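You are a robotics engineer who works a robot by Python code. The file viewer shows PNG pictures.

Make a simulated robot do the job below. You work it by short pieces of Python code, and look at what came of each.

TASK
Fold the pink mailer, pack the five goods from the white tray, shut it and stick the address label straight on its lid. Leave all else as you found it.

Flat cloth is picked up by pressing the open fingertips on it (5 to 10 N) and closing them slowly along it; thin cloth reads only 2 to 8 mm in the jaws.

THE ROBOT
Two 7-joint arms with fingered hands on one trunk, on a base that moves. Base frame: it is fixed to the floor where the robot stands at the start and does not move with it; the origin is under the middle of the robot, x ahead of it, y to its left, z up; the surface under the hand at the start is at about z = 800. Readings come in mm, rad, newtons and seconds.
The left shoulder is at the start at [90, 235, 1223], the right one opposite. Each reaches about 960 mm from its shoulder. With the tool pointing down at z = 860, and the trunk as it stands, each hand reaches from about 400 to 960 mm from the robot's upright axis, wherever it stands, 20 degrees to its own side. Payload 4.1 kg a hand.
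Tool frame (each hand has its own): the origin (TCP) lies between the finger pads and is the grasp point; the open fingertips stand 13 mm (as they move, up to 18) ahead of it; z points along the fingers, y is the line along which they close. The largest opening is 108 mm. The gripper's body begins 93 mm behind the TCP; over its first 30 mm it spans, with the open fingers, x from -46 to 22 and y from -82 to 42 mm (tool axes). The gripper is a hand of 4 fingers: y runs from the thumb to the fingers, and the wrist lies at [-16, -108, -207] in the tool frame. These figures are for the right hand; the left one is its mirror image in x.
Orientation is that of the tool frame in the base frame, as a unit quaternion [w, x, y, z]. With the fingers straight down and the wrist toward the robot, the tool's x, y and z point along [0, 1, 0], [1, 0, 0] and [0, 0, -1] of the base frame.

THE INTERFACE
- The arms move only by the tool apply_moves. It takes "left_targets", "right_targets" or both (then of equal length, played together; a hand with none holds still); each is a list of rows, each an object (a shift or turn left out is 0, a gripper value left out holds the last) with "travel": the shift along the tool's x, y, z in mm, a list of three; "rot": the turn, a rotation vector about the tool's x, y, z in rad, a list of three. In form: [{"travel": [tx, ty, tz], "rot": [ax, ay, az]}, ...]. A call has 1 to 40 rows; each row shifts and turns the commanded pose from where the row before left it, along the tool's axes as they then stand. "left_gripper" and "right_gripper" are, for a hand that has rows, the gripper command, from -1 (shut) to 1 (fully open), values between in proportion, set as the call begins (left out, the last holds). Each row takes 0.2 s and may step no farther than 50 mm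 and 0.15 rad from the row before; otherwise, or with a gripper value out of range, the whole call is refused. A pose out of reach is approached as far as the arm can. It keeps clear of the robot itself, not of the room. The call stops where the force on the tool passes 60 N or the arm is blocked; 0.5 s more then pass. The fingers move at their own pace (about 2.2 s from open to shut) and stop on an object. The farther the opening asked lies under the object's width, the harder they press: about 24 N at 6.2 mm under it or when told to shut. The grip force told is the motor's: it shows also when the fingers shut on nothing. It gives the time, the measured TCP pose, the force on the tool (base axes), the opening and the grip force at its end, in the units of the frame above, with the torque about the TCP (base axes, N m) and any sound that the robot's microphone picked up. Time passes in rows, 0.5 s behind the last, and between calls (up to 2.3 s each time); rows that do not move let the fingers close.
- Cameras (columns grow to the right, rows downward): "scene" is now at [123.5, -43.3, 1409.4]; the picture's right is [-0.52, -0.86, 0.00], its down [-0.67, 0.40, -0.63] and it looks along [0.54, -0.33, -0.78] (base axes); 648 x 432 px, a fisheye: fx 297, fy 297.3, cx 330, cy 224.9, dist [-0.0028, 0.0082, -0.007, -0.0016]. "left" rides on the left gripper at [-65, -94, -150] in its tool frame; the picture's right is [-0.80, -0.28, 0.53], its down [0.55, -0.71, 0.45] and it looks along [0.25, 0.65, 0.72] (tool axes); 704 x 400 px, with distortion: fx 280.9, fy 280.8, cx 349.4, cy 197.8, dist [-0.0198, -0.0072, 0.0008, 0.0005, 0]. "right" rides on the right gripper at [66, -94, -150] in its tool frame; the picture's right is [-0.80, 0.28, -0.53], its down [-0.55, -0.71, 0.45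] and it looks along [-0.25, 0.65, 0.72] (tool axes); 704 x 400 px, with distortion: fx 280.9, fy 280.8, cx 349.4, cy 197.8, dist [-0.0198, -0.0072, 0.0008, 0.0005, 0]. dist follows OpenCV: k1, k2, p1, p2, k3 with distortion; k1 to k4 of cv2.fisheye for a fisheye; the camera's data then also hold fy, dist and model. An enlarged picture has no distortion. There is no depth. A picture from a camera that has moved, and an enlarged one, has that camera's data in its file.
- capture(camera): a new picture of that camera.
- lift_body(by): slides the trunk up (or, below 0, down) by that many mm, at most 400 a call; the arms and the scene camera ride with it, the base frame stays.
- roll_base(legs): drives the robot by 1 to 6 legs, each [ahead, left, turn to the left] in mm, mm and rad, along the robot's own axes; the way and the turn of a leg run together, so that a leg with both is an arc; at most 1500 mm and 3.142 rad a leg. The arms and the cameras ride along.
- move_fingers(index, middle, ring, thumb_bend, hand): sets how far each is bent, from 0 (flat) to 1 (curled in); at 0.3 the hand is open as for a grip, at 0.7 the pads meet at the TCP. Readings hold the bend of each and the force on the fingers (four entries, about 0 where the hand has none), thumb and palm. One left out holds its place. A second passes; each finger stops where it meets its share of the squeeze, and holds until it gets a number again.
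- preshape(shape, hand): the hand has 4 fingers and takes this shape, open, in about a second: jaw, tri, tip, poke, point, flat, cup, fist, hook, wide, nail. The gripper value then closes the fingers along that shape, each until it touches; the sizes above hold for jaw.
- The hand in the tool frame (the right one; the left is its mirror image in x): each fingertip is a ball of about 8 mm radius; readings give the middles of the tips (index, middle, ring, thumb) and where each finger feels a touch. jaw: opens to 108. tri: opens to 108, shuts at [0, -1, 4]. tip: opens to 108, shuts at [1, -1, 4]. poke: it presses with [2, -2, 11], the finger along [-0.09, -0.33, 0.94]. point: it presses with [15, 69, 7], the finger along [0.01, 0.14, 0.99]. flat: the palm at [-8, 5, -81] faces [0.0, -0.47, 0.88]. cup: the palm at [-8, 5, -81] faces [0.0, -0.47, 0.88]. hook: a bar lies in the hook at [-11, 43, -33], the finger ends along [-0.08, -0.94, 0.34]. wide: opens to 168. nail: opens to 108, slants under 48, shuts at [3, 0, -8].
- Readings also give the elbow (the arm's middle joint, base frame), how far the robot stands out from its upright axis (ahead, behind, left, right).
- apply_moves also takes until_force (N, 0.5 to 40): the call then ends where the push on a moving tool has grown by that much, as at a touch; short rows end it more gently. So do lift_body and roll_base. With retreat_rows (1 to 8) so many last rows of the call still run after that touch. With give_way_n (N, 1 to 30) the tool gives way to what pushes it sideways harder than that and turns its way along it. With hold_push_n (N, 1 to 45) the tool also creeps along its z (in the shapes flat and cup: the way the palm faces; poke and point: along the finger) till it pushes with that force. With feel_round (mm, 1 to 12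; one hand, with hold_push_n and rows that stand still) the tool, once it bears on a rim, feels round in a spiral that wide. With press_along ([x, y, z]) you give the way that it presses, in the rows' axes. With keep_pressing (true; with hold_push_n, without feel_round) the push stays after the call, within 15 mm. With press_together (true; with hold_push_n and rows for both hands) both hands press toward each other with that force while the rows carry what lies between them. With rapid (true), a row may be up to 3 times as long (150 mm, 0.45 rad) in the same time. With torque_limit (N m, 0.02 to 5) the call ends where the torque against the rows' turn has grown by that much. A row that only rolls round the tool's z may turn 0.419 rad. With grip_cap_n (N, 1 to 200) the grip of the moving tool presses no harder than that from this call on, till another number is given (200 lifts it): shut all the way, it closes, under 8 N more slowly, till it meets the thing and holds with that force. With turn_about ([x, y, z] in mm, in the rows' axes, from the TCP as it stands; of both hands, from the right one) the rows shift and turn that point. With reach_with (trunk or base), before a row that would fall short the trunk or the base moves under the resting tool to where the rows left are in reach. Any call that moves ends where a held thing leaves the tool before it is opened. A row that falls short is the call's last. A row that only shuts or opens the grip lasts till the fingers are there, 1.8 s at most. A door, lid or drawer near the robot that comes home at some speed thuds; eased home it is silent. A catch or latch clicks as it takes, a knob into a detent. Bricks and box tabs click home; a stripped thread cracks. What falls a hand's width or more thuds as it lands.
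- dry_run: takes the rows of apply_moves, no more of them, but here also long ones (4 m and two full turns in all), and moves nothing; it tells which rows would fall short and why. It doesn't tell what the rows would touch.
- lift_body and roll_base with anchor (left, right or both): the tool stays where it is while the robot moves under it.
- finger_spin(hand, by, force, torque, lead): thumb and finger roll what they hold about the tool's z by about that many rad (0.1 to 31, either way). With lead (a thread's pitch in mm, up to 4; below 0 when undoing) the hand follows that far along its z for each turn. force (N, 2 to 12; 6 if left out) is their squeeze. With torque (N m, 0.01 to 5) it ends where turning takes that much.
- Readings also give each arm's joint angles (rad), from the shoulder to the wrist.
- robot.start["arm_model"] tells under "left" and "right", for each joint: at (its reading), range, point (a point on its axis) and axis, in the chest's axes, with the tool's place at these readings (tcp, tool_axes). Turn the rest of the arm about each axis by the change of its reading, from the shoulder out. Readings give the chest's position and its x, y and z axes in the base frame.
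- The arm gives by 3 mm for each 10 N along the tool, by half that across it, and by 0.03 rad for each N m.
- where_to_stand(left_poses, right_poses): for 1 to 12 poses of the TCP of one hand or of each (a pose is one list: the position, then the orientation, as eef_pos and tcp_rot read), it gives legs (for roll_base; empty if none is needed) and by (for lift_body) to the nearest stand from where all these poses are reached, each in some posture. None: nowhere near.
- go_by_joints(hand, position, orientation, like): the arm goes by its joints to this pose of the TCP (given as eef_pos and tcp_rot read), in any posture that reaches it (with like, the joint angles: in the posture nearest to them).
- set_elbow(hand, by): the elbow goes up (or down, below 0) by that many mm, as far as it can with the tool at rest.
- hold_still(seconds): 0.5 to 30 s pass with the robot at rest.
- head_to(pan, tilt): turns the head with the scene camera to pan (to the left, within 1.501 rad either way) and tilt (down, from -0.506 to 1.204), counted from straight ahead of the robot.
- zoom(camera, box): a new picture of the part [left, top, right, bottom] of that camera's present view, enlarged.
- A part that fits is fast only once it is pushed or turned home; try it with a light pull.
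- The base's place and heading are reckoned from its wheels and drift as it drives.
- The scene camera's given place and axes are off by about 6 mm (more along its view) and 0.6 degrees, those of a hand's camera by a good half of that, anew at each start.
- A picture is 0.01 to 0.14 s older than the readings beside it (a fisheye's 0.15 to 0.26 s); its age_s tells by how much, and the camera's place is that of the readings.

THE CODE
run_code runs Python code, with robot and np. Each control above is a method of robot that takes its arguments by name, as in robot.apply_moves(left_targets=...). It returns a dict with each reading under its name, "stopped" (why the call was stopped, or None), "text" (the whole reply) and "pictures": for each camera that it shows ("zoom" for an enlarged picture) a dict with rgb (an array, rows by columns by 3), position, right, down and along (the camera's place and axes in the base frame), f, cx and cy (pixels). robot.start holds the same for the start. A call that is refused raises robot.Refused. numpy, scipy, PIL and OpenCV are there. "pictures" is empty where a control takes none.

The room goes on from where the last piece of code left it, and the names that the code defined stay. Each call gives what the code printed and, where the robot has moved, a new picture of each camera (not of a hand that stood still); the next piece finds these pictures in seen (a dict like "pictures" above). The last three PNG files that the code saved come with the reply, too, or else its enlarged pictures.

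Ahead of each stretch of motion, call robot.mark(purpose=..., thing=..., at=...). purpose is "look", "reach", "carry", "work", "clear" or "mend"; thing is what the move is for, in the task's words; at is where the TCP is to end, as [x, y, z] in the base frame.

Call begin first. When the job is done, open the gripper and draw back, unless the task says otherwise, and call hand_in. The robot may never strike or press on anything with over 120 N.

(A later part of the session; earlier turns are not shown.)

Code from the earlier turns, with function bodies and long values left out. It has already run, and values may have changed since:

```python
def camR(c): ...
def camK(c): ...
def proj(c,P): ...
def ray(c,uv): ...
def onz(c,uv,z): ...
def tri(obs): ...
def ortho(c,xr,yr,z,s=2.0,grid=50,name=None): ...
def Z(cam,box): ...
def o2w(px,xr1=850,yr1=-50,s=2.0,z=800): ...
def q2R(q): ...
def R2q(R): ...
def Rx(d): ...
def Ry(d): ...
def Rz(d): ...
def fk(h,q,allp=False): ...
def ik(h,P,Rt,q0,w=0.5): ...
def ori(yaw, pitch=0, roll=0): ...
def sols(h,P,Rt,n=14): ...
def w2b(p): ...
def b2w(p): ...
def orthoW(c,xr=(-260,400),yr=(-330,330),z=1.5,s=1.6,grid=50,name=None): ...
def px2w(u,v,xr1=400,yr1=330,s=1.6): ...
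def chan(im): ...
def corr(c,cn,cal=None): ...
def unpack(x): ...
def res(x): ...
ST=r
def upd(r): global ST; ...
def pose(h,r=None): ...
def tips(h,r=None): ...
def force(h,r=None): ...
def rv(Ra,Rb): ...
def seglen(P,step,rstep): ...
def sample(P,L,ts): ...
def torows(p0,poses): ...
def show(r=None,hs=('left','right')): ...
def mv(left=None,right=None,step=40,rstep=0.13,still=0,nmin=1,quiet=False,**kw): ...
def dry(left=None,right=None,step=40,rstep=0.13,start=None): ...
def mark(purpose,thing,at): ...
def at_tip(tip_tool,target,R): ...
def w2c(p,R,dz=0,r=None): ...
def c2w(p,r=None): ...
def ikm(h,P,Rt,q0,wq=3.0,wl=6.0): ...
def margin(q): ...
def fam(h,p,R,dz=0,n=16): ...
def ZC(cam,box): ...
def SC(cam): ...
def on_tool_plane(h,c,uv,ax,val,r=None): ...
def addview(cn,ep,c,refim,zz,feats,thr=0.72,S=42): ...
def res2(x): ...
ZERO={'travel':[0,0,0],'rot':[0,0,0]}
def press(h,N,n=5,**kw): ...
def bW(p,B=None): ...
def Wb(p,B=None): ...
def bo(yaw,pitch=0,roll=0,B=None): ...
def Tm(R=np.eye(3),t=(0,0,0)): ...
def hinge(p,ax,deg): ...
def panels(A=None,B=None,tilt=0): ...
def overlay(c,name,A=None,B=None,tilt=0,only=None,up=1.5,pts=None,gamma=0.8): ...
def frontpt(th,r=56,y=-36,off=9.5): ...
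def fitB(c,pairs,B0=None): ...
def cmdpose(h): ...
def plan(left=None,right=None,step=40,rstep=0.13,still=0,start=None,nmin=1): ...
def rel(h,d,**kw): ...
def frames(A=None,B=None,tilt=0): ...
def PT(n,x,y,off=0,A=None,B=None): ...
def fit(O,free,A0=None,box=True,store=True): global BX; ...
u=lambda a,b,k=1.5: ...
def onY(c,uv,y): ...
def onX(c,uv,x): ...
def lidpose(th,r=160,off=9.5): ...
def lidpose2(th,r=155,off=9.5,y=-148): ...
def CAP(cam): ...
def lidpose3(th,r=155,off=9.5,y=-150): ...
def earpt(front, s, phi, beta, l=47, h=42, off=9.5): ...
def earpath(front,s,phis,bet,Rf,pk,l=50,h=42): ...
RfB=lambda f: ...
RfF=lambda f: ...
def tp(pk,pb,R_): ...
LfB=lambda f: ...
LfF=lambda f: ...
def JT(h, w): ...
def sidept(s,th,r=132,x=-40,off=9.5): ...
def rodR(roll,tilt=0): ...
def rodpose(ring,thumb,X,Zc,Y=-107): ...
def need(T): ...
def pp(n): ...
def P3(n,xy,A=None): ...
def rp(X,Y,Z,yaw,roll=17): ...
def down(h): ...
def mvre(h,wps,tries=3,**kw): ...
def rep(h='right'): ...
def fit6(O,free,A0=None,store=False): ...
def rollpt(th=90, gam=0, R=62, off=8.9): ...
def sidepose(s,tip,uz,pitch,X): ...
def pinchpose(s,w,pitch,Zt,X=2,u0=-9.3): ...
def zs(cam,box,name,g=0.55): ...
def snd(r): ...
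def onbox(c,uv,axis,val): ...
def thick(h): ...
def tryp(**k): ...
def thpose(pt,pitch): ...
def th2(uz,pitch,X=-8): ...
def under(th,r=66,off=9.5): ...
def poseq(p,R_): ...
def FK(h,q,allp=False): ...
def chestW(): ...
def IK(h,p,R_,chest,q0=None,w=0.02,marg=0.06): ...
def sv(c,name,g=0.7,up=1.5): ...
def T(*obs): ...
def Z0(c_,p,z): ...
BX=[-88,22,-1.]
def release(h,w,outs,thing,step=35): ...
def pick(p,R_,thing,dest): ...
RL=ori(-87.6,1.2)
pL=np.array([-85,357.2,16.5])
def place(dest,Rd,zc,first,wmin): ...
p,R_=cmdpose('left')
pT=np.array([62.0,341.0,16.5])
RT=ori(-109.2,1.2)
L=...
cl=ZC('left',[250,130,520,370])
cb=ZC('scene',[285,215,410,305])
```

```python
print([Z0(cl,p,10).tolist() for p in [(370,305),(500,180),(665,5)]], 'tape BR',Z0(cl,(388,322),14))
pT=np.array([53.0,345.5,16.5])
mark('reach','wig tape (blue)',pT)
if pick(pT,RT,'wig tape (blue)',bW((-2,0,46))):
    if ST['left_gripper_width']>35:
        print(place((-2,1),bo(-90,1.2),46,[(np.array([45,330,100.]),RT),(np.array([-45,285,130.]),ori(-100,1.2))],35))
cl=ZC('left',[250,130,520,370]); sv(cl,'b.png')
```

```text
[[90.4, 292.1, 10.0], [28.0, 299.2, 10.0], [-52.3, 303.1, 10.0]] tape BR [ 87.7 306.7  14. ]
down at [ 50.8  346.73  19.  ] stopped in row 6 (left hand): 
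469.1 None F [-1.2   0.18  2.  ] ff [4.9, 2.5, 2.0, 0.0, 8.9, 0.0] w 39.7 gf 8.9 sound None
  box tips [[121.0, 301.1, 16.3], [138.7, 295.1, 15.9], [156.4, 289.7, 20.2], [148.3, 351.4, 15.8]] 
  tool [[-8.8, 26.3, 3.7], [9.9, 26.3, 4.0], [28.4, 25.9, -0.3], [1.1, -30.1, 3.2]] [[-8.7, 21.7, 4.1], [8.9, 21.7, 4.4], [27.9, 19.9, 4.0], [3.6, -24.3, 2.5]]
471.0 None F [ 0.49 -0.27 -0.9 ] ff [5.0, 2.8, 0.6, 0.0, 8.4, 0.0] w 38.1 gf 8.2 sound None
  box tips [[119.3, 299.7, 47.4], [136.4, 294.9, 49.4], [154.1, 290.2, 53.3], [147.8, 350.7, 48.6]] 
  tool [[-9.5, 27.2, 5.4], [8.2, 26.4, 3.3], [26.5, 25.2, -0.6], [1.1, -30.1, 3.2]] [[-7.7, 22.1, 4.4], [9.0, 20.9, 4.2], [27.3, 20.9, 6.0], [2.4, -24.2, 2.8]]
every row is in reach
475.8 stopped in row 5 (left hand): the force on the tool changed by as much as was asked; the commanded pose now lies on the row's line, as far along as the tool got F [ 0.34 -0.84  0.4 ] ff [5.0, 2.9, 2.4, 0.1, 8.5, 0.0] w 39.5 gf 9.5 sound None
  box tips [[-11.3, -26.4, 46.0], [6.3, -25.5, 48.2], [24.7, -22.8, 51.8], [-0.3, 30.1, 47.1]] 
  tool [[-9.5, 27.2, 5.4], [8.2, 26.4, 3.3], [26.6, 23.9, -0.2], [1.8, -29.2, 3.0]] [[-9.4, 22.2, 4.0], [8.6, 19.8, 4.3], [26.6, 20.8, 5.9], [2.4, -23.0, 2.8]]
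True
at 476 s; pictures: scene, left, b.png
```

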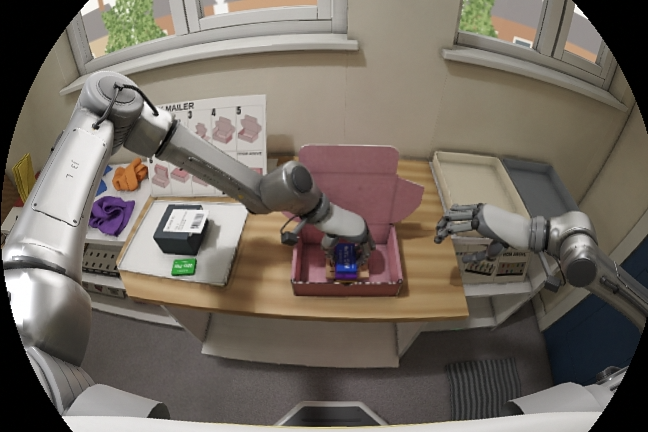

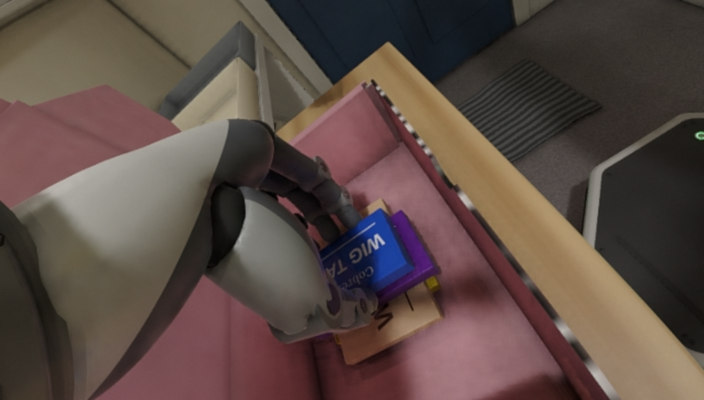

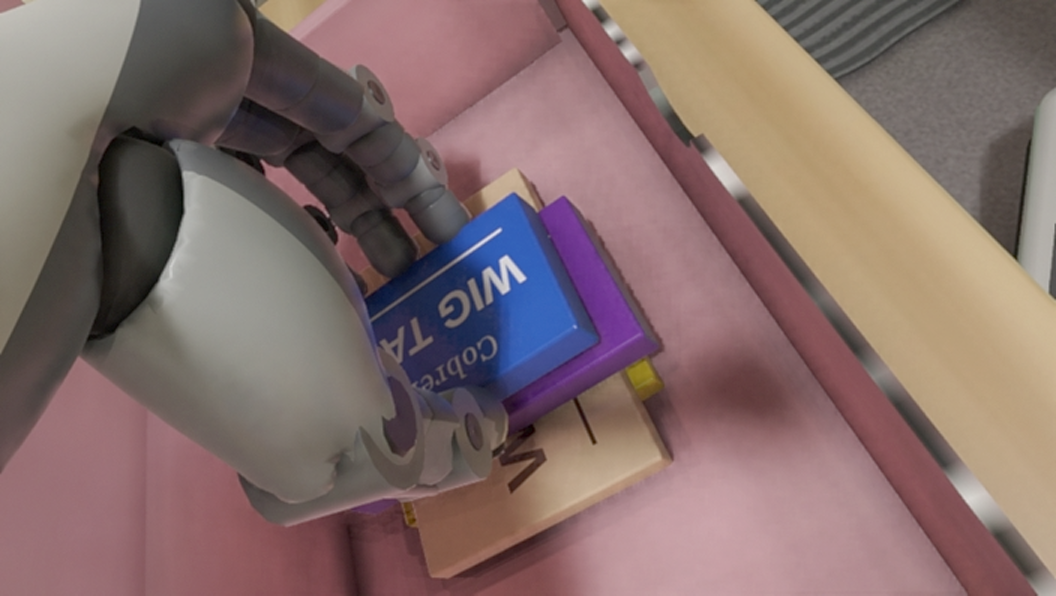

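```python
p,R_=cmdpose('left')
pP=np.array([-103.5,436.7,16.5]); RP=ori(-83.9,1.1)
L=[(p+[0,0,30],R_),(bW((-4,10,112)),R_),(bW((-8,110,124)),R_),(np.array([-112,350,125.]),RP),(pP+[-6,-8,85],RP),(pP+[-2,0,28],RP)]
if tryp(left=L+[(pP,RP)]):
    r=mv(left=[(p-[0,0,1.5],R_)],left_gripper=77/54-1,still=1,quiet=True); snd(r)
    mark('reach','wig pins (green)',pP)
    r=mv(left=L,step=40); snd(r)
cl=ZC('left',[250,130,520,370]); sv(cl,'b.png')
cb=ZC('scene',[285,215,410,305]); sv(cb,'a.png')
```

```text
every row is in reach
t 480.8 stopped: None
  left p [-102.74  436.28   45.8 ] z [-0.   -0.02 -1.  ] y [ 0.1  -0.99  0.02] F [-0.49  0.27 -0.5 ] w 77.7 gf 0.1 ff [0.0, 0.1, 0.1, 0.1, 0.0, 0.1]
     tips [[-107.9, 389.3, 41.8], [-89.1, 390.9, 42.0], [-71.3, 393.2, 46.1], [-102.2, 482.8, 41.1]] q [1.325, 1.47, -2.105, 1.677, -0.328, 0.682, 1.147] elb [-343.  638.  469.]
  * left joints allow a turn about the tool's z of [5.76, -3.142]
at 481 s; pictures: scene, left, b.png, a.png
```

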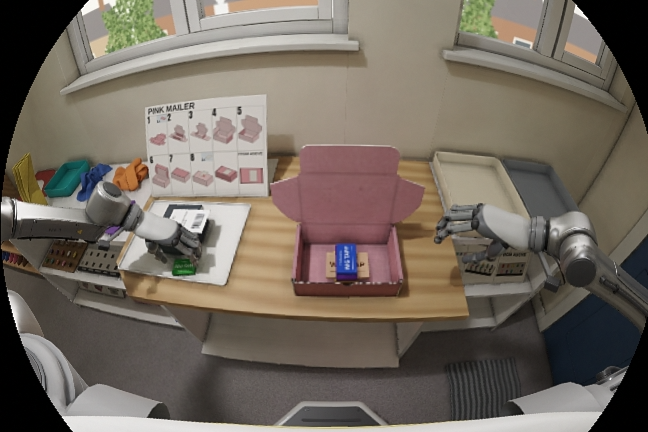

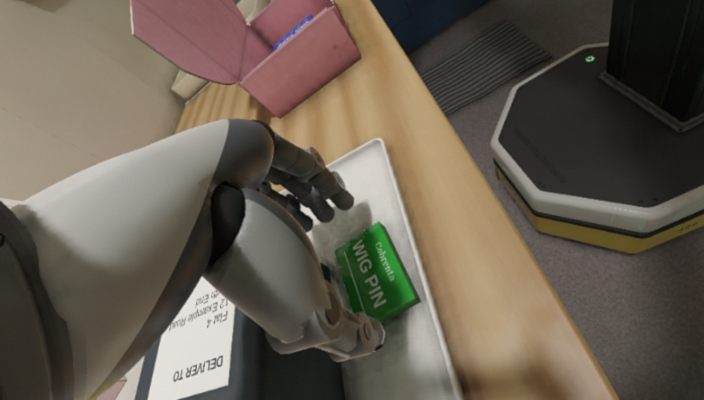

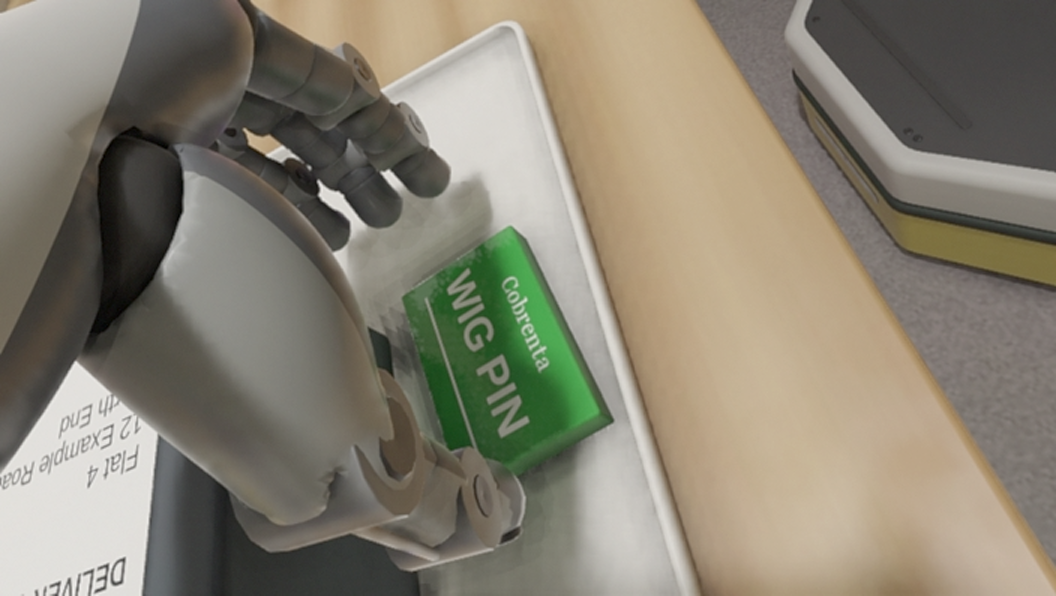

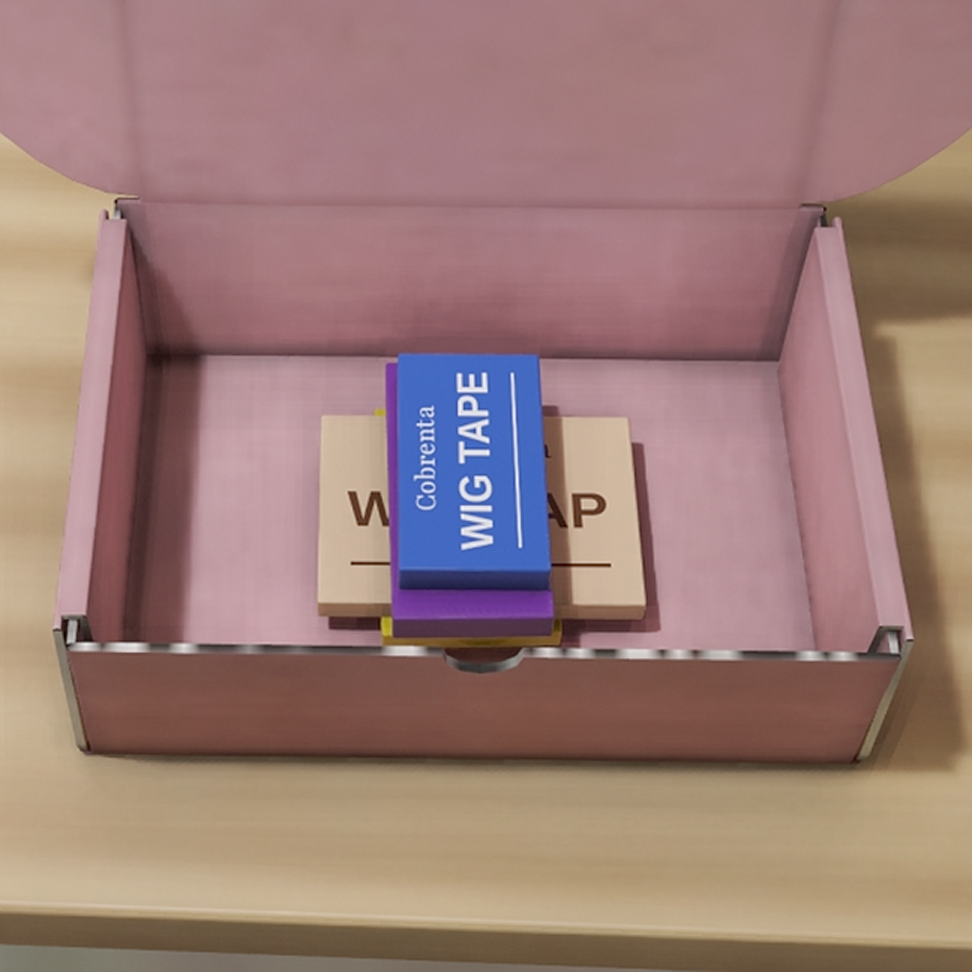

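```python
if pick(pP,RP,'wig pins (green)',bW((3,1,58))):
    if ST['left_gripper_width']>50:
        print(place((3,1),bo(-90,1.1),58,[(np.array([-112,425,105.]),RP),(np.array([-112,330,128.]),RP)],50))
cl=ZC('left',[250,130,520,370]); sv(cl,'b.png')
```

```text
down at [-102.52  436.24   17.3 ] stopped in row 5 (left hand): 
484.4 None F [-0.63  0.75  1.7 ] ff [4.2, 1.9, 1.1, 0.0, 8.7, 0.0] w 60.5 gf 9.3 sound None
  box tips [[-21.6, 375.2, 14.7], [-5.3, 376.3, 14.3], [13.8, 379.1, 18.2], [-19.0, 452.8, 13.9]] 
  tool [[-7.8, 36.1, 3.7], [8.5, 36.9, 4.0], [27.8, 36.5, 0.1], [4.1, -40.7, 3.0]] [[-9.5, 30.6, 4.2], [9.3, 29.7, 4.6], [25.8, 30.8, 0.7], [3.8, -35.9, 4.2]]
485.5 None F [-0.91  0.26 -1.2 ] ff [4.8, 2.6, 1.2, 0.0, 8.7, 0.0] w 60.0 gf 8.7 sound None
  box tips [[-25.3, 376.6, 47.0], [-5.6, 379.3, 47.2], [12.2, 381.1, 50.3], [-20.5, 454.9, 46.0]] 
  tool [[-10.0, 36.4, 3.6], [9.9, 36.1, 3.3], [27.8, 36.5, 0.1], [4.1, -40.7, 3.0]] [[-9.0, 30.5, 3.7], [8.5, 29.4, 4.1], [25.7, 30.3, 1.1], [3.7, -35.0, 2.5]]
every row is in reach
491.6 stopped in row 5 (left hand): the force on the tool changed by as much as was asked; the commanded pose now lies on the row's line, as far along as the tool got F [ 0.29 -0.65  1.5 ] ff [4.6, 2.7, 1.5, 0.0, 8.9, 0.0] w 58.6 gf 8.9 sound None
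  box tips [[-5.5, -38.2, 53.8], [13.0, -38.6, 53.4], [30.6, -38.5, 59.1], [7.7, 38.3, 54.3]] 
  tool [[-8.9, 35.9, 4.8], [9.6, 36.2, 5.2], [27.2, 36.1, -0.5], [4.1, -40.7, 3.0]] [[-8.1, 29.6, 4.3], [9.2, 30.2, 4.0], [26.2, 29.5, 2.3], [4.1, -35.0, 3.3]]
True
at 492 s; pictures: scene, left, b.png
```

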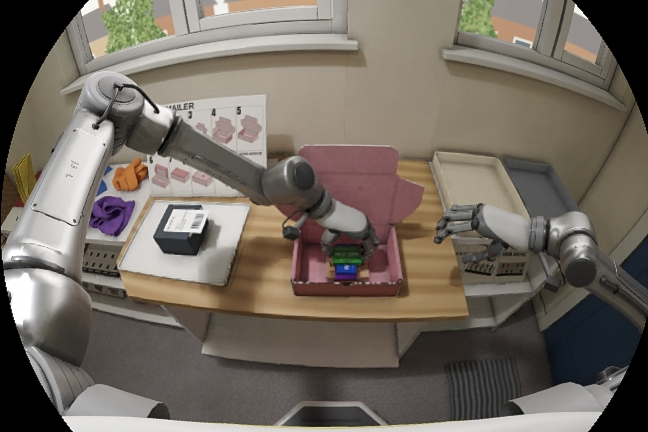

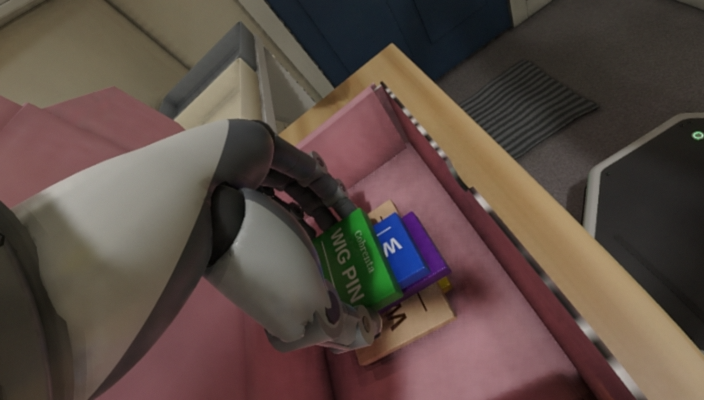

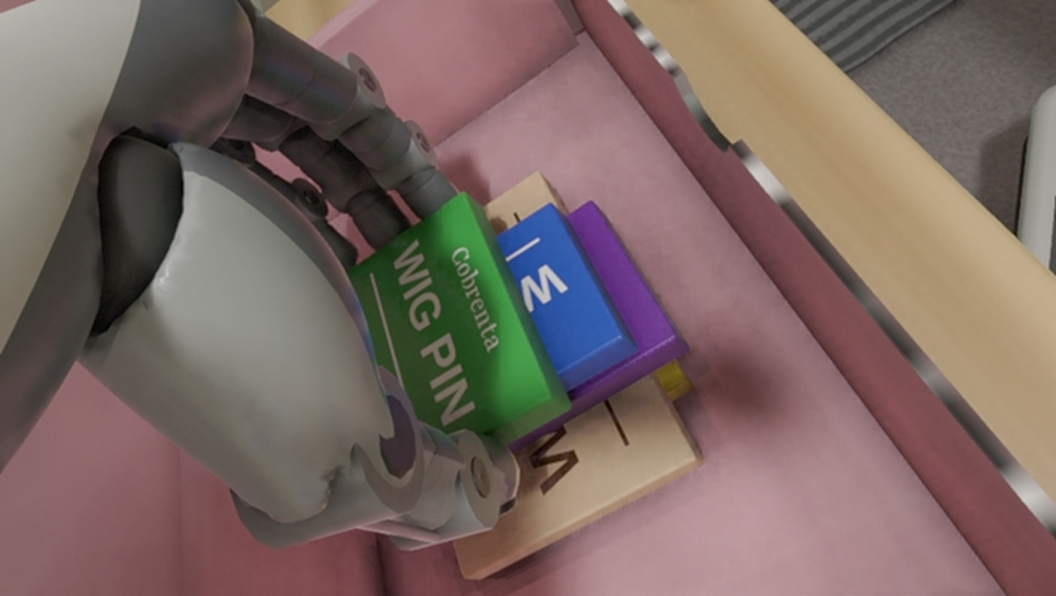

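```python
from scipy.optimize import brentq
LH=dict(X=81.3,Z=75.5,phi=-5.4,Y=105.0)
def lidpt(s,a,b,d,phi=None):
    f=np.radians(LH['phi'] if phi is None else phi)
    return np.array([LH['X']-d*np.sin(f)+b*np.cos(f), s*(LH['Y']+a), LH['Z']+d*np.cos(f)+b*np.sin(f)])
def tolid(s,P,phi=None):
    f=np.radians(LH['phi'] if phi is None else phi); v=np.array(P)-[LH['X'],0,LH['Z']]
    return np.array([s*v[1]-LH['Y'], v[0]*np.cos(f)+v[2]*np.sin(f), -v[0]*np.sin(f)+v[2]*np.cos(f)])
def Rflap(s,psi,tau=24,phi=None):
    return Rz(BX[2])@Ry(-((LH['phi'] if phi is None else phi)+tau))@ori(-s*psi,0)
def thumbT(s,w): return JT('left' if s>0 else 'right',w)[0]
def ringT(s,w): return np.array([s*27.6,w/2+7.8,0.3])
def flappose(s,al,w=44,wc=50,d=102,gap=0,psi=None,dz=0):
    t=np.radians(al); off=10.3+gap
    P=lidpt(s,wc*np.cos(t)+off*np.sin(t),-wc*np.sin(t)+off*np.cos(t),d+dz)
    def rb(ps):
        p,R_=tp(thumbT(s,w),P,Rflap(s,ps)); return tolid(s,Wb(p+R_@ringT(s,w)))[1]+8.8+gap
    if psi is None: psi=90 if rb(90)<0 else brentq(rb,90,170)
    return tp(thumbT(s,w),P,Rflap(s,psi))+(psi,)
def handpts(s,w):
    o=[]; m=-s
    for x in (8.5,-9.7,-27.6):
        t=np.array([m*x,w/2+7.8,4 if x>-20 else 0.3]); o+=[('tip',t,8),('dip',t+[0,14,-17],9),('pip',t+[0,21,-42],10),('mcp',np.array([m*x*1.1,28,-88.]),12)]
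    t=thumbT(s,w); o+=[('th',t,8),('thip',t+[0,-14,-18],10),('thm',np.array([m*-3,-46,-52.]),14),('heel',np.array([m*-32,-10,-105.]),14),('heel2',np.array([m*-34,-50,-125.]),16)]
    return o
for al,g in ((0,5),(0,0),(15,0),(30,0),(45,0),(60,0),(75,0)):
    p,R_,ps=flappose(-1,al,gap=g)
    print(al,g,'psi',round(ps,1),{n+str(i):tolid(-1,Wb(p+R_@q)).round().tolist() for i,(n,q,r_) in enumerate(handpts(-1,44)) if i in(0,8,10,11,12,13,15,16)})
ch=chestW()[0]
for s,h in ((1,'left'),(-1,'right')):
    q=None
    for al,g,dz in ((0,5,45),(0,5,0),(30,0,0),(75,0,0)):
        p,R_,ps=flappose(s,al,gap=g,dz=dz); q,e,a,pts=IK(h,p,R_,ch,q); print(h,al,round(e),round(a,1),q.round(2),pts[3].round())
```

```text
0 5 psi 141.7 {'tip0': [22.0, -33.0, 79.0], 'tip8': [-7.0, -14.0, 91.0], 'pip10': [-20.0, -46.0, 123.0], 'mcp11': [-8.0, -47.0, 173.0], 'th12': [50.0, 15.0, 102.0], 'thip13': [59.0, 18.0, 123.0], 'heel15': [15.0, -26.0, 201.0], 'heel216': [38.0, -4.0, 233.0]}
0 0 psi 131.1 {'tip0': [12.0, -32.0, 81.0], 'tip8': [-11.0, -9.0, 96.0], 'pip10': [-27.0, -39.0, 129.0], 'mcp11': [-12.0, -42.0, 178.0], 'th12': [50.0, 10.0, 102.0], 'thip13': [61.0, 11.0, 122.0], 'heel15': [16.0, -25.0, 204.0], 'heel216': [45.0, -7.0, 234.0]}
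15 0 psi 117.9 {'tip0': [4.0, -36.0, 85.0], 'tip8': [-13.0, -9.0, 102.0], 'pip10': [-32.0, -35.0, 136.0], 'mcp11': [-13.0, -42.0, 184.0], 'th12': [51.0, -3.0, 102.0], 'thip13': [63.0, -4.0, 121.0], 'heel15': [20.0, -31.0, 207.0], 'heel216': [54.0, -20.0, 234.0]}
30 0 psi 105.2 {'tip0': [-6.0, -39.0, 90.0], 'tip8': [-15.0, -9.0, 108.0], 'pip10': [-36.0, -31.0, 144.0], 'mcp11': [-14.0, -42.0, 190.0], 'th12': [48.0, -16.0, 102.0], 'thip13': [62.0, -20.0, 120.0], 'heel15': [22.0, -38.0, 210.0], 'heel216': [60.0, -35.0, 233.0]}
45 0 psi 93.1 {'tip0': [-16.0, -40.0, 95.0], 'tip8': [-18.0, -9.0, 113.0], 'pip10': [-39.0, -27.0, 151.0], 'mcp11': [-16.0, -42.0, 195.0], 'th12': [43.0, -28.0, 102.0], 'thip13': [57.0, -35.0, 119.0], 'heel15': [22.0, -46.0, 212.0], 'heel216': [61.0, -50.0, 232.0]}
60 0 psi 90 {'tip0': [-25.0, -47.0, 96.0], 'tip8': [-25.0, -16.0, 114.0], 'pip10': [-46.0, -33.0, 153.0], 'mcp11': [-24.0, -49.0, 196.0], 'th12': [34.0, -38.0, 102.0], 'thip13': [48.0, -45.0, 118.0], 'heel15': [14.0, -55.0, 212.0], 'heel216': [54.0, -61.0, 231.0]}
75 0 psi 90 {'tip0': [-36.0, -55.0, 96.0], 'tip8': [-36.0, -23.0, 114.0], 'pip10': [-57.0, -40.0, 153.0], 'mcp11': [-35.0, -57.0, 196.0], 'th12': [23.0, -46.0, 102.0], 'thip13': [37.0, -53.0, 118.0], 'heel15': [3.0, -62.0, 212.0], 'heel216': [43.0, -68.0, 231.0]}
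left 0 0 0.0 [ 1.85  0.89 -2.04  1.53 -0.59  1.    1.08] [-184.  449.  563.]
left 0 0 0.0 [ 1.78  0.87 -2.06  1.53 -0.61  0.93  1.06] [-175.  448.  539.]
left 30 0 0.0 [ 1.82  1.01 -2.14  1.82 -0.53  0.41  1.49] [-206.  491.  556.]
left 75 0 0.0 [ 1.92  0.98 -2.27  1.99 -0.47  0.08  1.7 ] [-209.  475.  584.]
right 0 0 0.0 [ 1.03  0.86 -0.63  1.88  1.77 -1.73 -1.34] [-212. -401.  328.]
right 0 0 0.0 [ 0.95  0.85 -0.67  1.9   1.7  -1.68 -1.37] [-222. -403.  304.]
right 30 0 0.0 [ 0.74  0.87 -0.5   2.13  1.47 -1.43 -0.79] [-273. -431.  255.]
right 75 0 0.0 [ 0.65  0.81 -0.48  2.29  1.24 -1.39 -0.44] [-287. -422.  222.]
at 492 s; pictures: none, as the robot has not moved
```

```python
p,R_=cmdpose('left')
def shifted(pr,v): return (pr[0]+Rz(BX[2])@np.array(v,float),pr[1])
HL=shifted(flappose(1,0,gap=5,dz=50),(-16,0,0)); HR=shifted(flappose(-1,0,gap=5,dz=50),(-16,0,0))
print(Wb(HL[0]),Wb(HR[0]))
L0=[(p+[0,0,30],R_),(bW((-2,12,118)),R_)]
L=[(bW((-5,85,195)),Rflap(1,112,16)),shifted(HL,(-30,0,2)),HL]
Rr=[(bW((-15,-170,222)),Rflap(-1,105,22)),shifted(HR,(-30,0,2)),HR]
ok=tryp(left=L0+L+[flappose(1,a)[:2] for a in (0,30,75)],right=Rr+[flappose(-1,a)[:2] for a in (0,30,75)])
if ok:
    r=release('left',78,L0,'wig pins (green)')
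    mark('reach',"side flaps of the mailer's lid",HL[0])
    r=mv(left=L,right=Rr,step=40,left_gripper=44/54-1,right_gripper=44/54-1,grip_cap_n=200); snd(r)
cb=ZC('scene',[255,120,445,305]); sv(cb,'a.png')
```

```text
[ 70.76 138.51 219.92] [  70.76 -138.51  219.92]
every row is in reach
t 497.4 stopped: None
  left p [-18.33 164.42 219.2 ] z [ 0.32 -0.   -0.95] y [-0.75 -0.61 -0.25] F [-0.37  0.21 -0.9 ] w 43.9 gf 0.1 ff [0.0, 0.1, 0.0, 0.0, 0.0, 0.0]
     tips [[-44.8, 153.0, 206.2], [-33.9, 137.6, 210.1], [-25.8, 123.7, 216.5], [5.7, 180.6, 224.2]] q [1.85, 0.942, -2.005, 1.609, -0.648, 0.986, 1.145] elb [-195.  467.  567.]
  right p [ -18.3  -113.96  219.9 ] z [ 0.32 -0.01 -0.95] y [-0.73  0.63 -0.25] F [ 0.33 -1.15  0.2 ] w 44.6 gf 0.0 ff [0.0, 0.0, 0.1, 0.0, 0.1, 0.0]
     tips [[-44.2, -102.5, 207.3], [-33.5, -87.7, 211.1], [-24.0, -73.8, 218.0], [5.7, -132.3, 224.3]] q [1.079, 0.935, -0.709, 1.946, 1.838, -1.651, -1.309] elb [-220. -416.  354.]
  * left joints allow a turn about the tool's z of [6.109, -3.491]
  * right joints allow a turn about the tool's z of [2.793, -2.269]
at 497 s; pictures: scene, right, left, a.png
```

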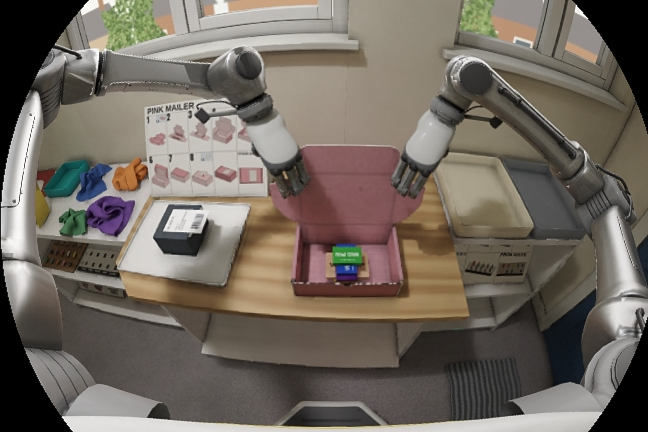

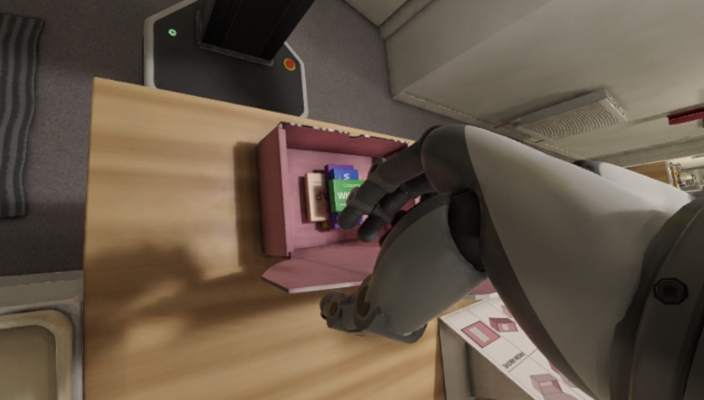

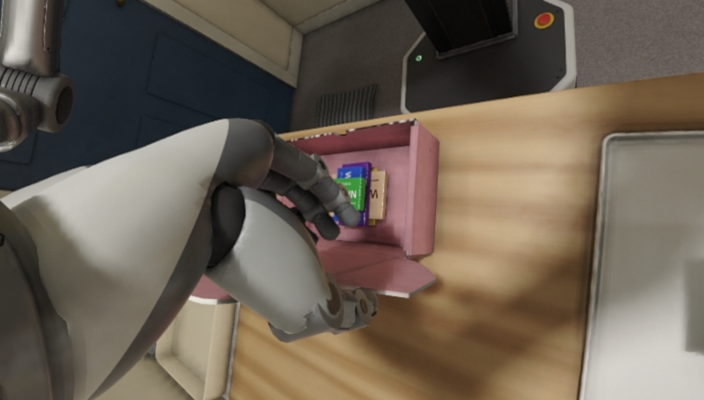

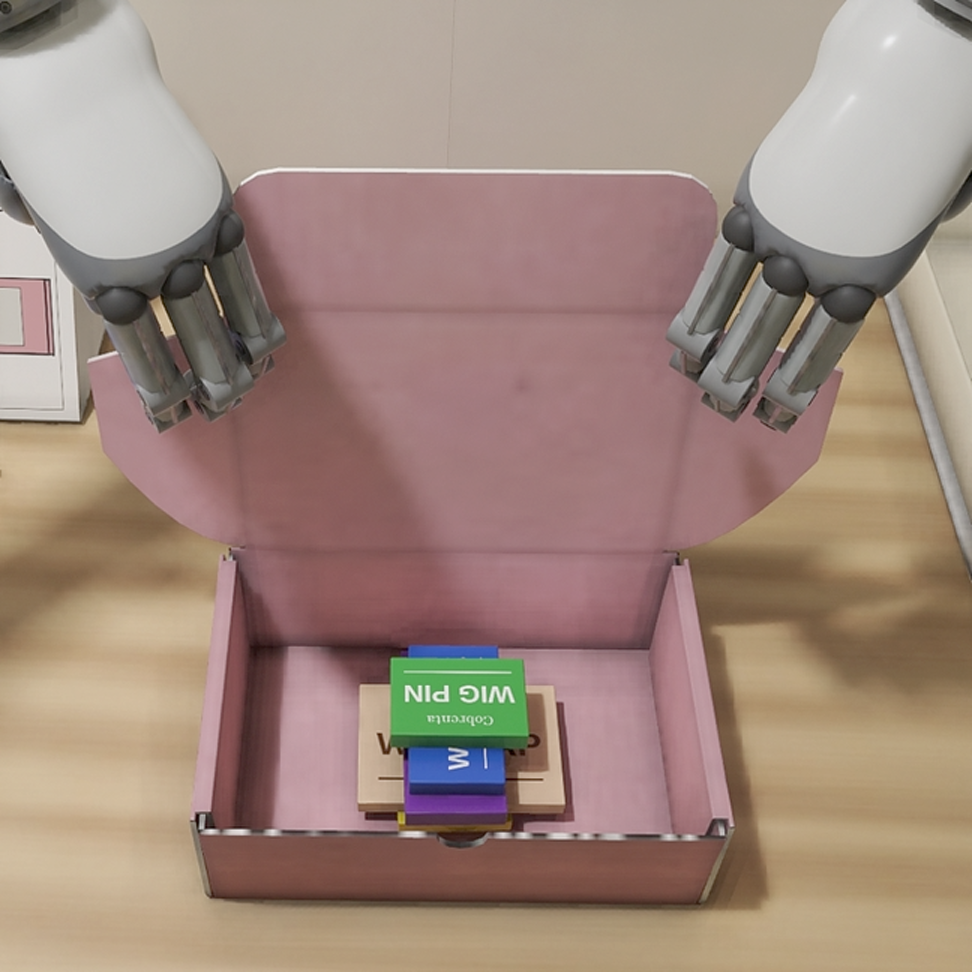

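```python
cr=ZC('right',[230,180,400,310]); cl=ZC('left',[320,185,470,310]); sv(cr,'b.png'); sv(cl,'c.png')
```

```text
at 497 s; pictures: b.png, c.png
```

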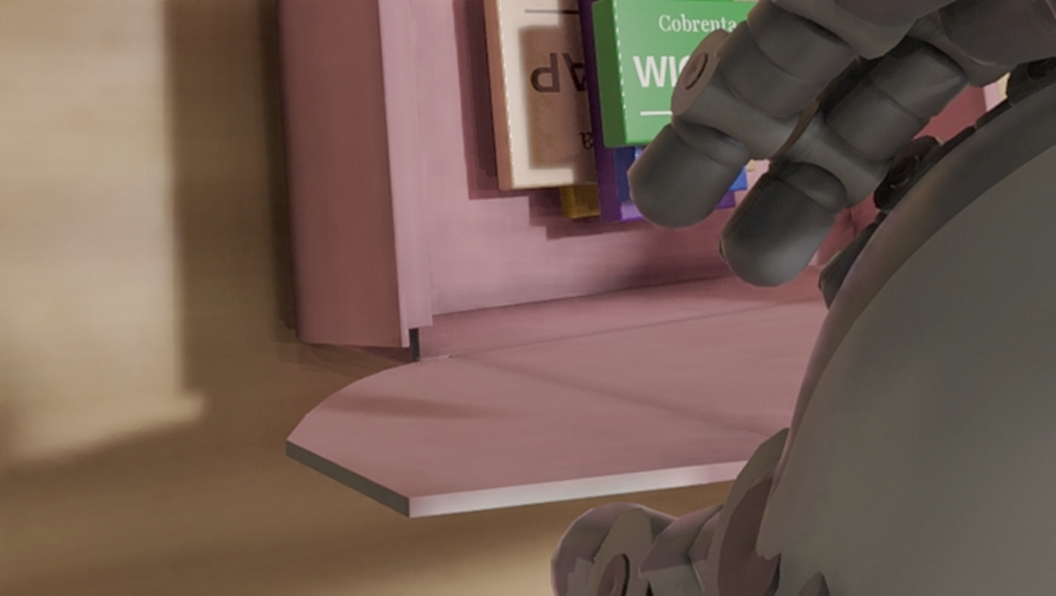

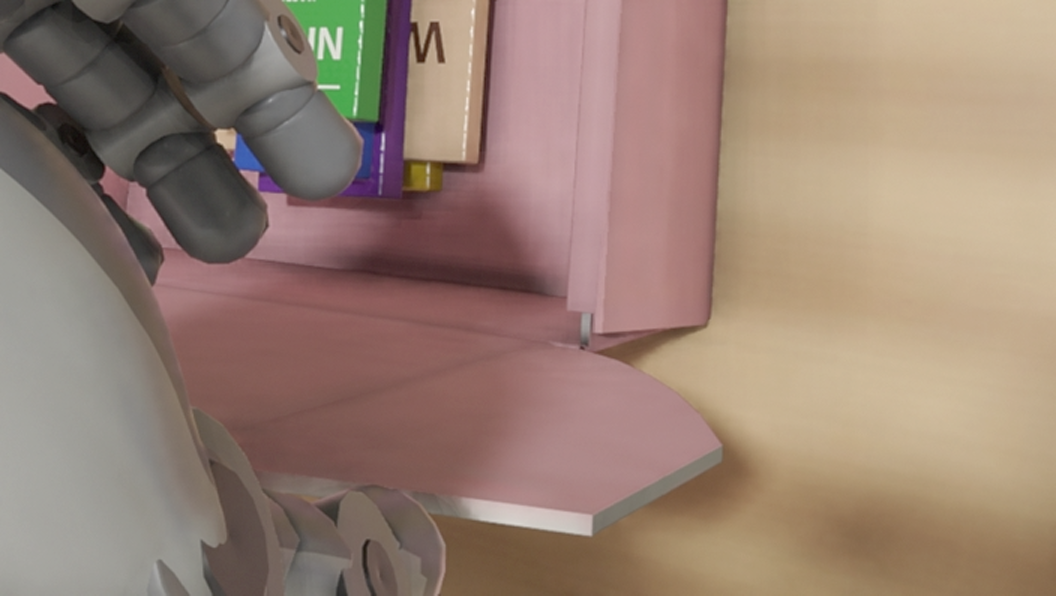

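```python
def TB(*obs):
    X,e=tri([(c_,u(*p)) for c_,p in obs]); return Wb(b2w(X)).round(1),e
P={'R top':TB((cb,(842,372)),(cr,(410,498))),'R low':TB((cb,(817,462)),(cr,(287,441))),'L top':TB((cb,(88,362)),(cl,(593,515))),'L low':TB((cb,(104,452)),(cl,(722,447))),
'R strip in':TB((cb,(672,565)),(cr,(432,326))),'L strip in':TB((cb,(236,560)),(cl,(568,308))),
'R crease':TB((cb,(665,552)),(cr,(450,355))),'L crease':TB((cb,(245,549)),(cl,(545,340))),'pin':TB((cb,(523,659)),(cr,(627,143)))}
for k,v in P.items(): print(k,v,tolid(1 if k[0]=='L' else -1,v[0]).round(1))
for h,s in (('left',1),('right',-1)): print([tolid(s,Wb(t)).round(1).tolist() for t in tips(h)])
```

```text
R top (array([  91.7, -167.4,  188.5]), [0.8, 0.8]) [ 62.4  -0.3 113.5]
R low (array([  87.3, -167.6,  135.9]), [1.1, 1.1]) [62.6  0.3 60.7]
L top (array([ 92.8, 170.4, 187.8]), [0.8, 0.8]) [ 65.4   0.9 112.9]
L low (array([ 88.6, 170.2, 135.2]), [0.5, 0.5]) [65.2  1.6 60.1]
R strip in (array([  74.9, -107.8,   73.8]), [0.8, 0.8]) [ 2.8 -6.2 -2.3]
L strip in (array([ 73.1, 110.9,  74.5]), [0.8, 0.8]) [ 5.9 -8.1 -1.8]
R crease (array([  82.2, -104.7,   75.6]), [1.1, 1.1]) [-0.3  0.9  0.2]
L crease (array([ 80.8, 106.4,  74.9]), [0.1, 0.1]) [ 1.4 -0.4 -0.6]
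pin (array([ 29.6, -31.9,  55.2]), [1.3, 1.3]) [-73.1 -49.6 -25.1]
[[24.4, -49.6, 126.6], [9.1, -38.9, 131.5], [-4.6, -31.2, 138.7], [52.7, -1.4, 149.2]]
[[21.1, -45.3, 128.1], [6.2, -35.2, 132.8], [-7.9, -26.7, 140.6], [50.1, 3.2, 149.8]]
at 497 s; pictures: none, as the robot has not moved
```

```python
BX=[BX[0]+0.4,BX[1]+1.3,BX[2]-0.25]; LH.update(X=81.2,Z=75.0,Y=105.5)
def both(f,args): return dict(left=[f(1,a) for a in args],right=[f(-1,a) for a in args])
W1=both(lambda s,a:flappose(s,0,gap=5,dz=a)[:2],[42,0])
mark('reach',"side flaps of the mailer's lid",W1['left'][-1][0])
r=mv(**W1,step=18,quiet=True); snd(r)
def lrep():
    for h,s in (('left',1),('right',-1)):
        print(h,'F',np.round(force(h),1),'ff',ST[h+'_finger forces'],'w',ST[h+'_gripper_width'],'tips(a,b,d)',[tolid(s,Wb(t)).round(1).tolist() for t in tips(h)])
    print(ST['stopped'])
lrep()
if max(ST['left_finger forces']+ST['right_finger forces'])<1.5:
    W2=both(lambda s,a:flappose(s,a)[:2],[0,15,30,45])
    mark('work',"side flaps of the mailer's lid",W2['left'][-1][0])
    r=mv(**W2,step=8,rstep=0.08,quiet=True); snd(r); lrep()
cb=ZC('scene',[255,120,445,305]); sv(cb,'a.png')
```

```text
left F [-1.1  0.6  0.3] ff [0.0, 0.1, 0.0, 0.1, 0.0, 0.1] w 43.9 tips(a,b,d) [[21.4, -33.1, 81.1], [6.1, -22.4, 85.9], [-7.7, -14.8, 93.0], [49.5, 15.4, 103.4]]
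right F [ 0.4 -0.9 -0.9] ff [0.0, 0.0, 0.0, 0.0, 0.0, 0.0] w 44.6 tips(a,b,d) [[22.1, -35.0, 79.5], [7.2, -24.9, 84.4], [-6.8, -16.5, 92.2], [51.1, 13.5, 101.5]]
None
left F [-0.1  0.8 -0.1] ff [0.0, 0.0, 2.3, 0.1, 2.2, 0.0] w 43.2 tips(a,b,d) [[-16.2, -38.5, 94.7], [-17.5, -20.9, 102.5], [-17.1, -6.0, 113.4], [43.4, -25.4, 100.4]]
right F [ 0.3 -2.1 -0.2] ff [0.0, 0.0, 1.8, 0.0, 2.2, 0.1] w 44.6 tips(a,b,d) [[-15.9, -40.5, 94.7], [-17.6, -23.7, 102.5], [-17.8, -8.9, 112.3], [43.0, -28.0, 100.4]]
None
at 502 s; pictures: scene, right, left, a.png
```

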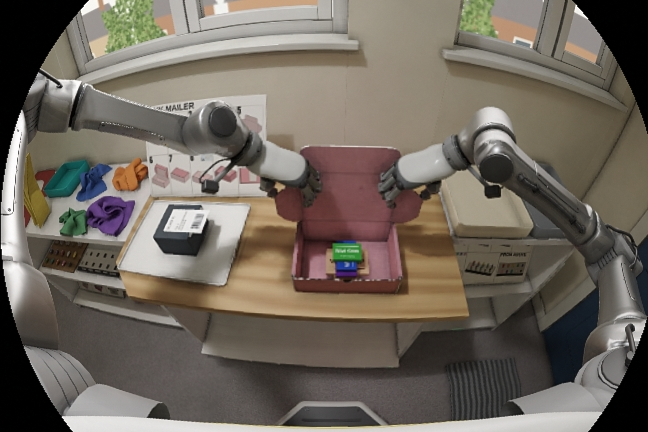

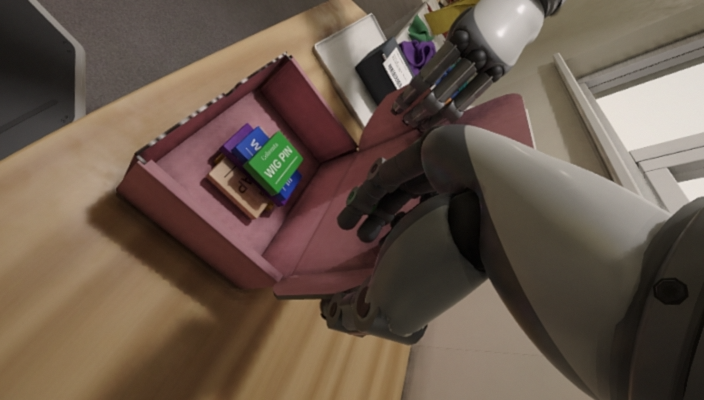

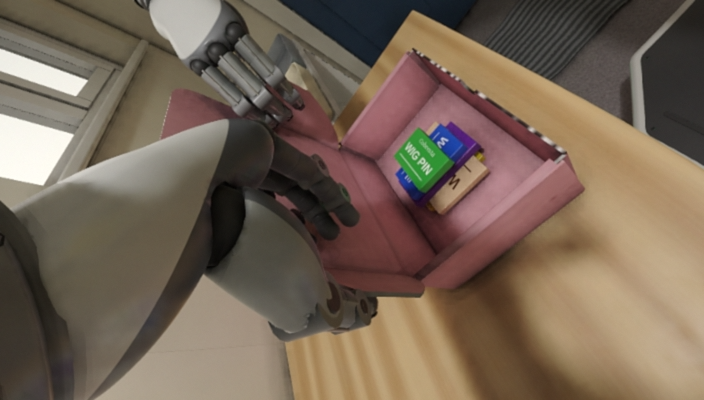

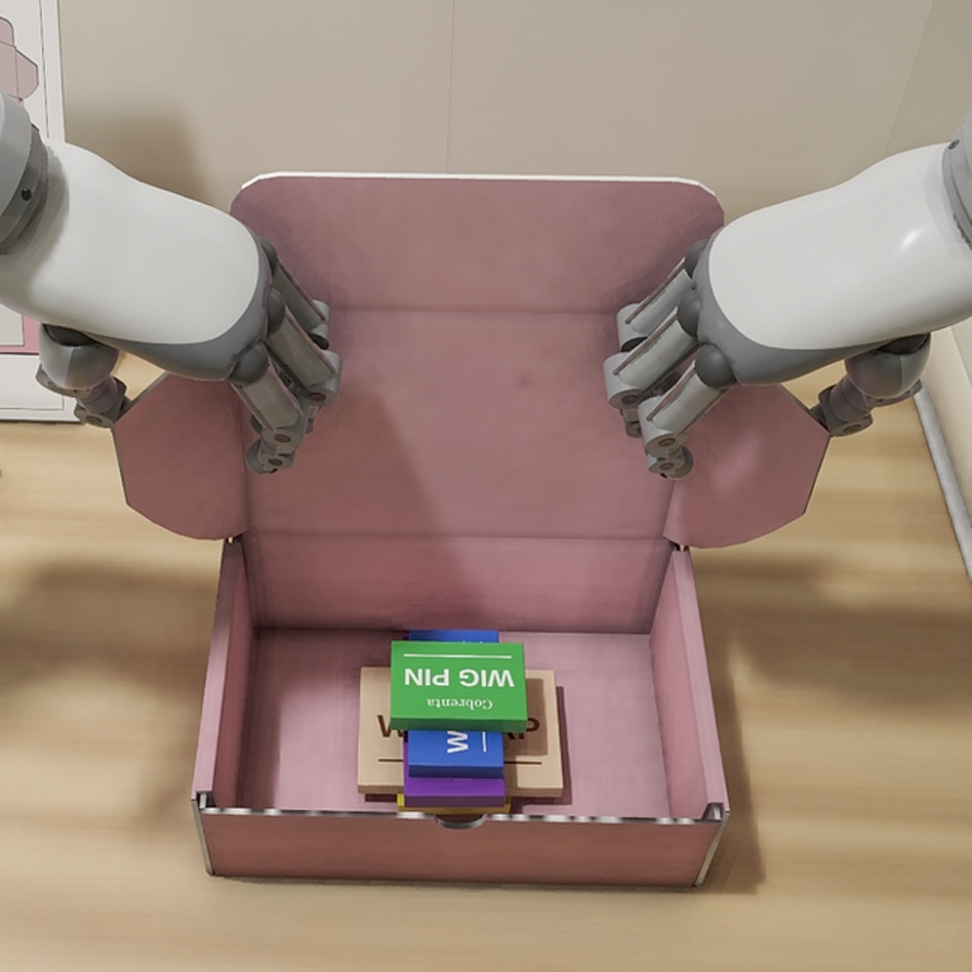

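```python
cr=ZC('right',[220,210,380,320]); cl=ZC('left',[330,210,480,320]); sv(cr,'b.png'); sv(cl,'c.png')
O=[(cb,'base',(-74.5,117),u(212,875)),(cb,'base',(-74.5,-117),u(699,885)),(cb,'F',(-147,113),u(198,809)),(cb,'F',(-147,-113),u(724,820)),
   (cb,'base',(74.5,108),u(254,628)),(cb,'base',(74.5,-108),u(652,634)),(cb,'lid',(148,105.5),u(248,531)),(cb,'lid',(148,-105.5),u(664,538)),
   (cb,'tuck',(358,84),u(262,176)),(cb,'tuck',(358,-84),u(693,184)),(cb,'fL',(208,168),u(126,501)),(cb,'fR',(208,-168),u(806,511)),(cb,'fL',(262,168),u(112,428)),(cb,'fR',(262,-168),u(828,436))]
B0=list(BX)
fit(O,['F','B','lid','fL','fR'],dict(fL=45,fR=45))
overlay(cb,'ov.png',only=['lid','f','tuck','B','F'])
```

```text
{'F': 84.5, 'B': 84.4, 'lid': 5.6, 'fL': 37.6, 'fR': 36.0} box [-79.   24.4  -1.4] res [1.2 0.5 1.8 1.  0.3 2.  0.9 0.4 2.7 1.1 2.4 2.5 2.9 2.7]
at 502 s; pictures: b.png, c.png, ov.png
```

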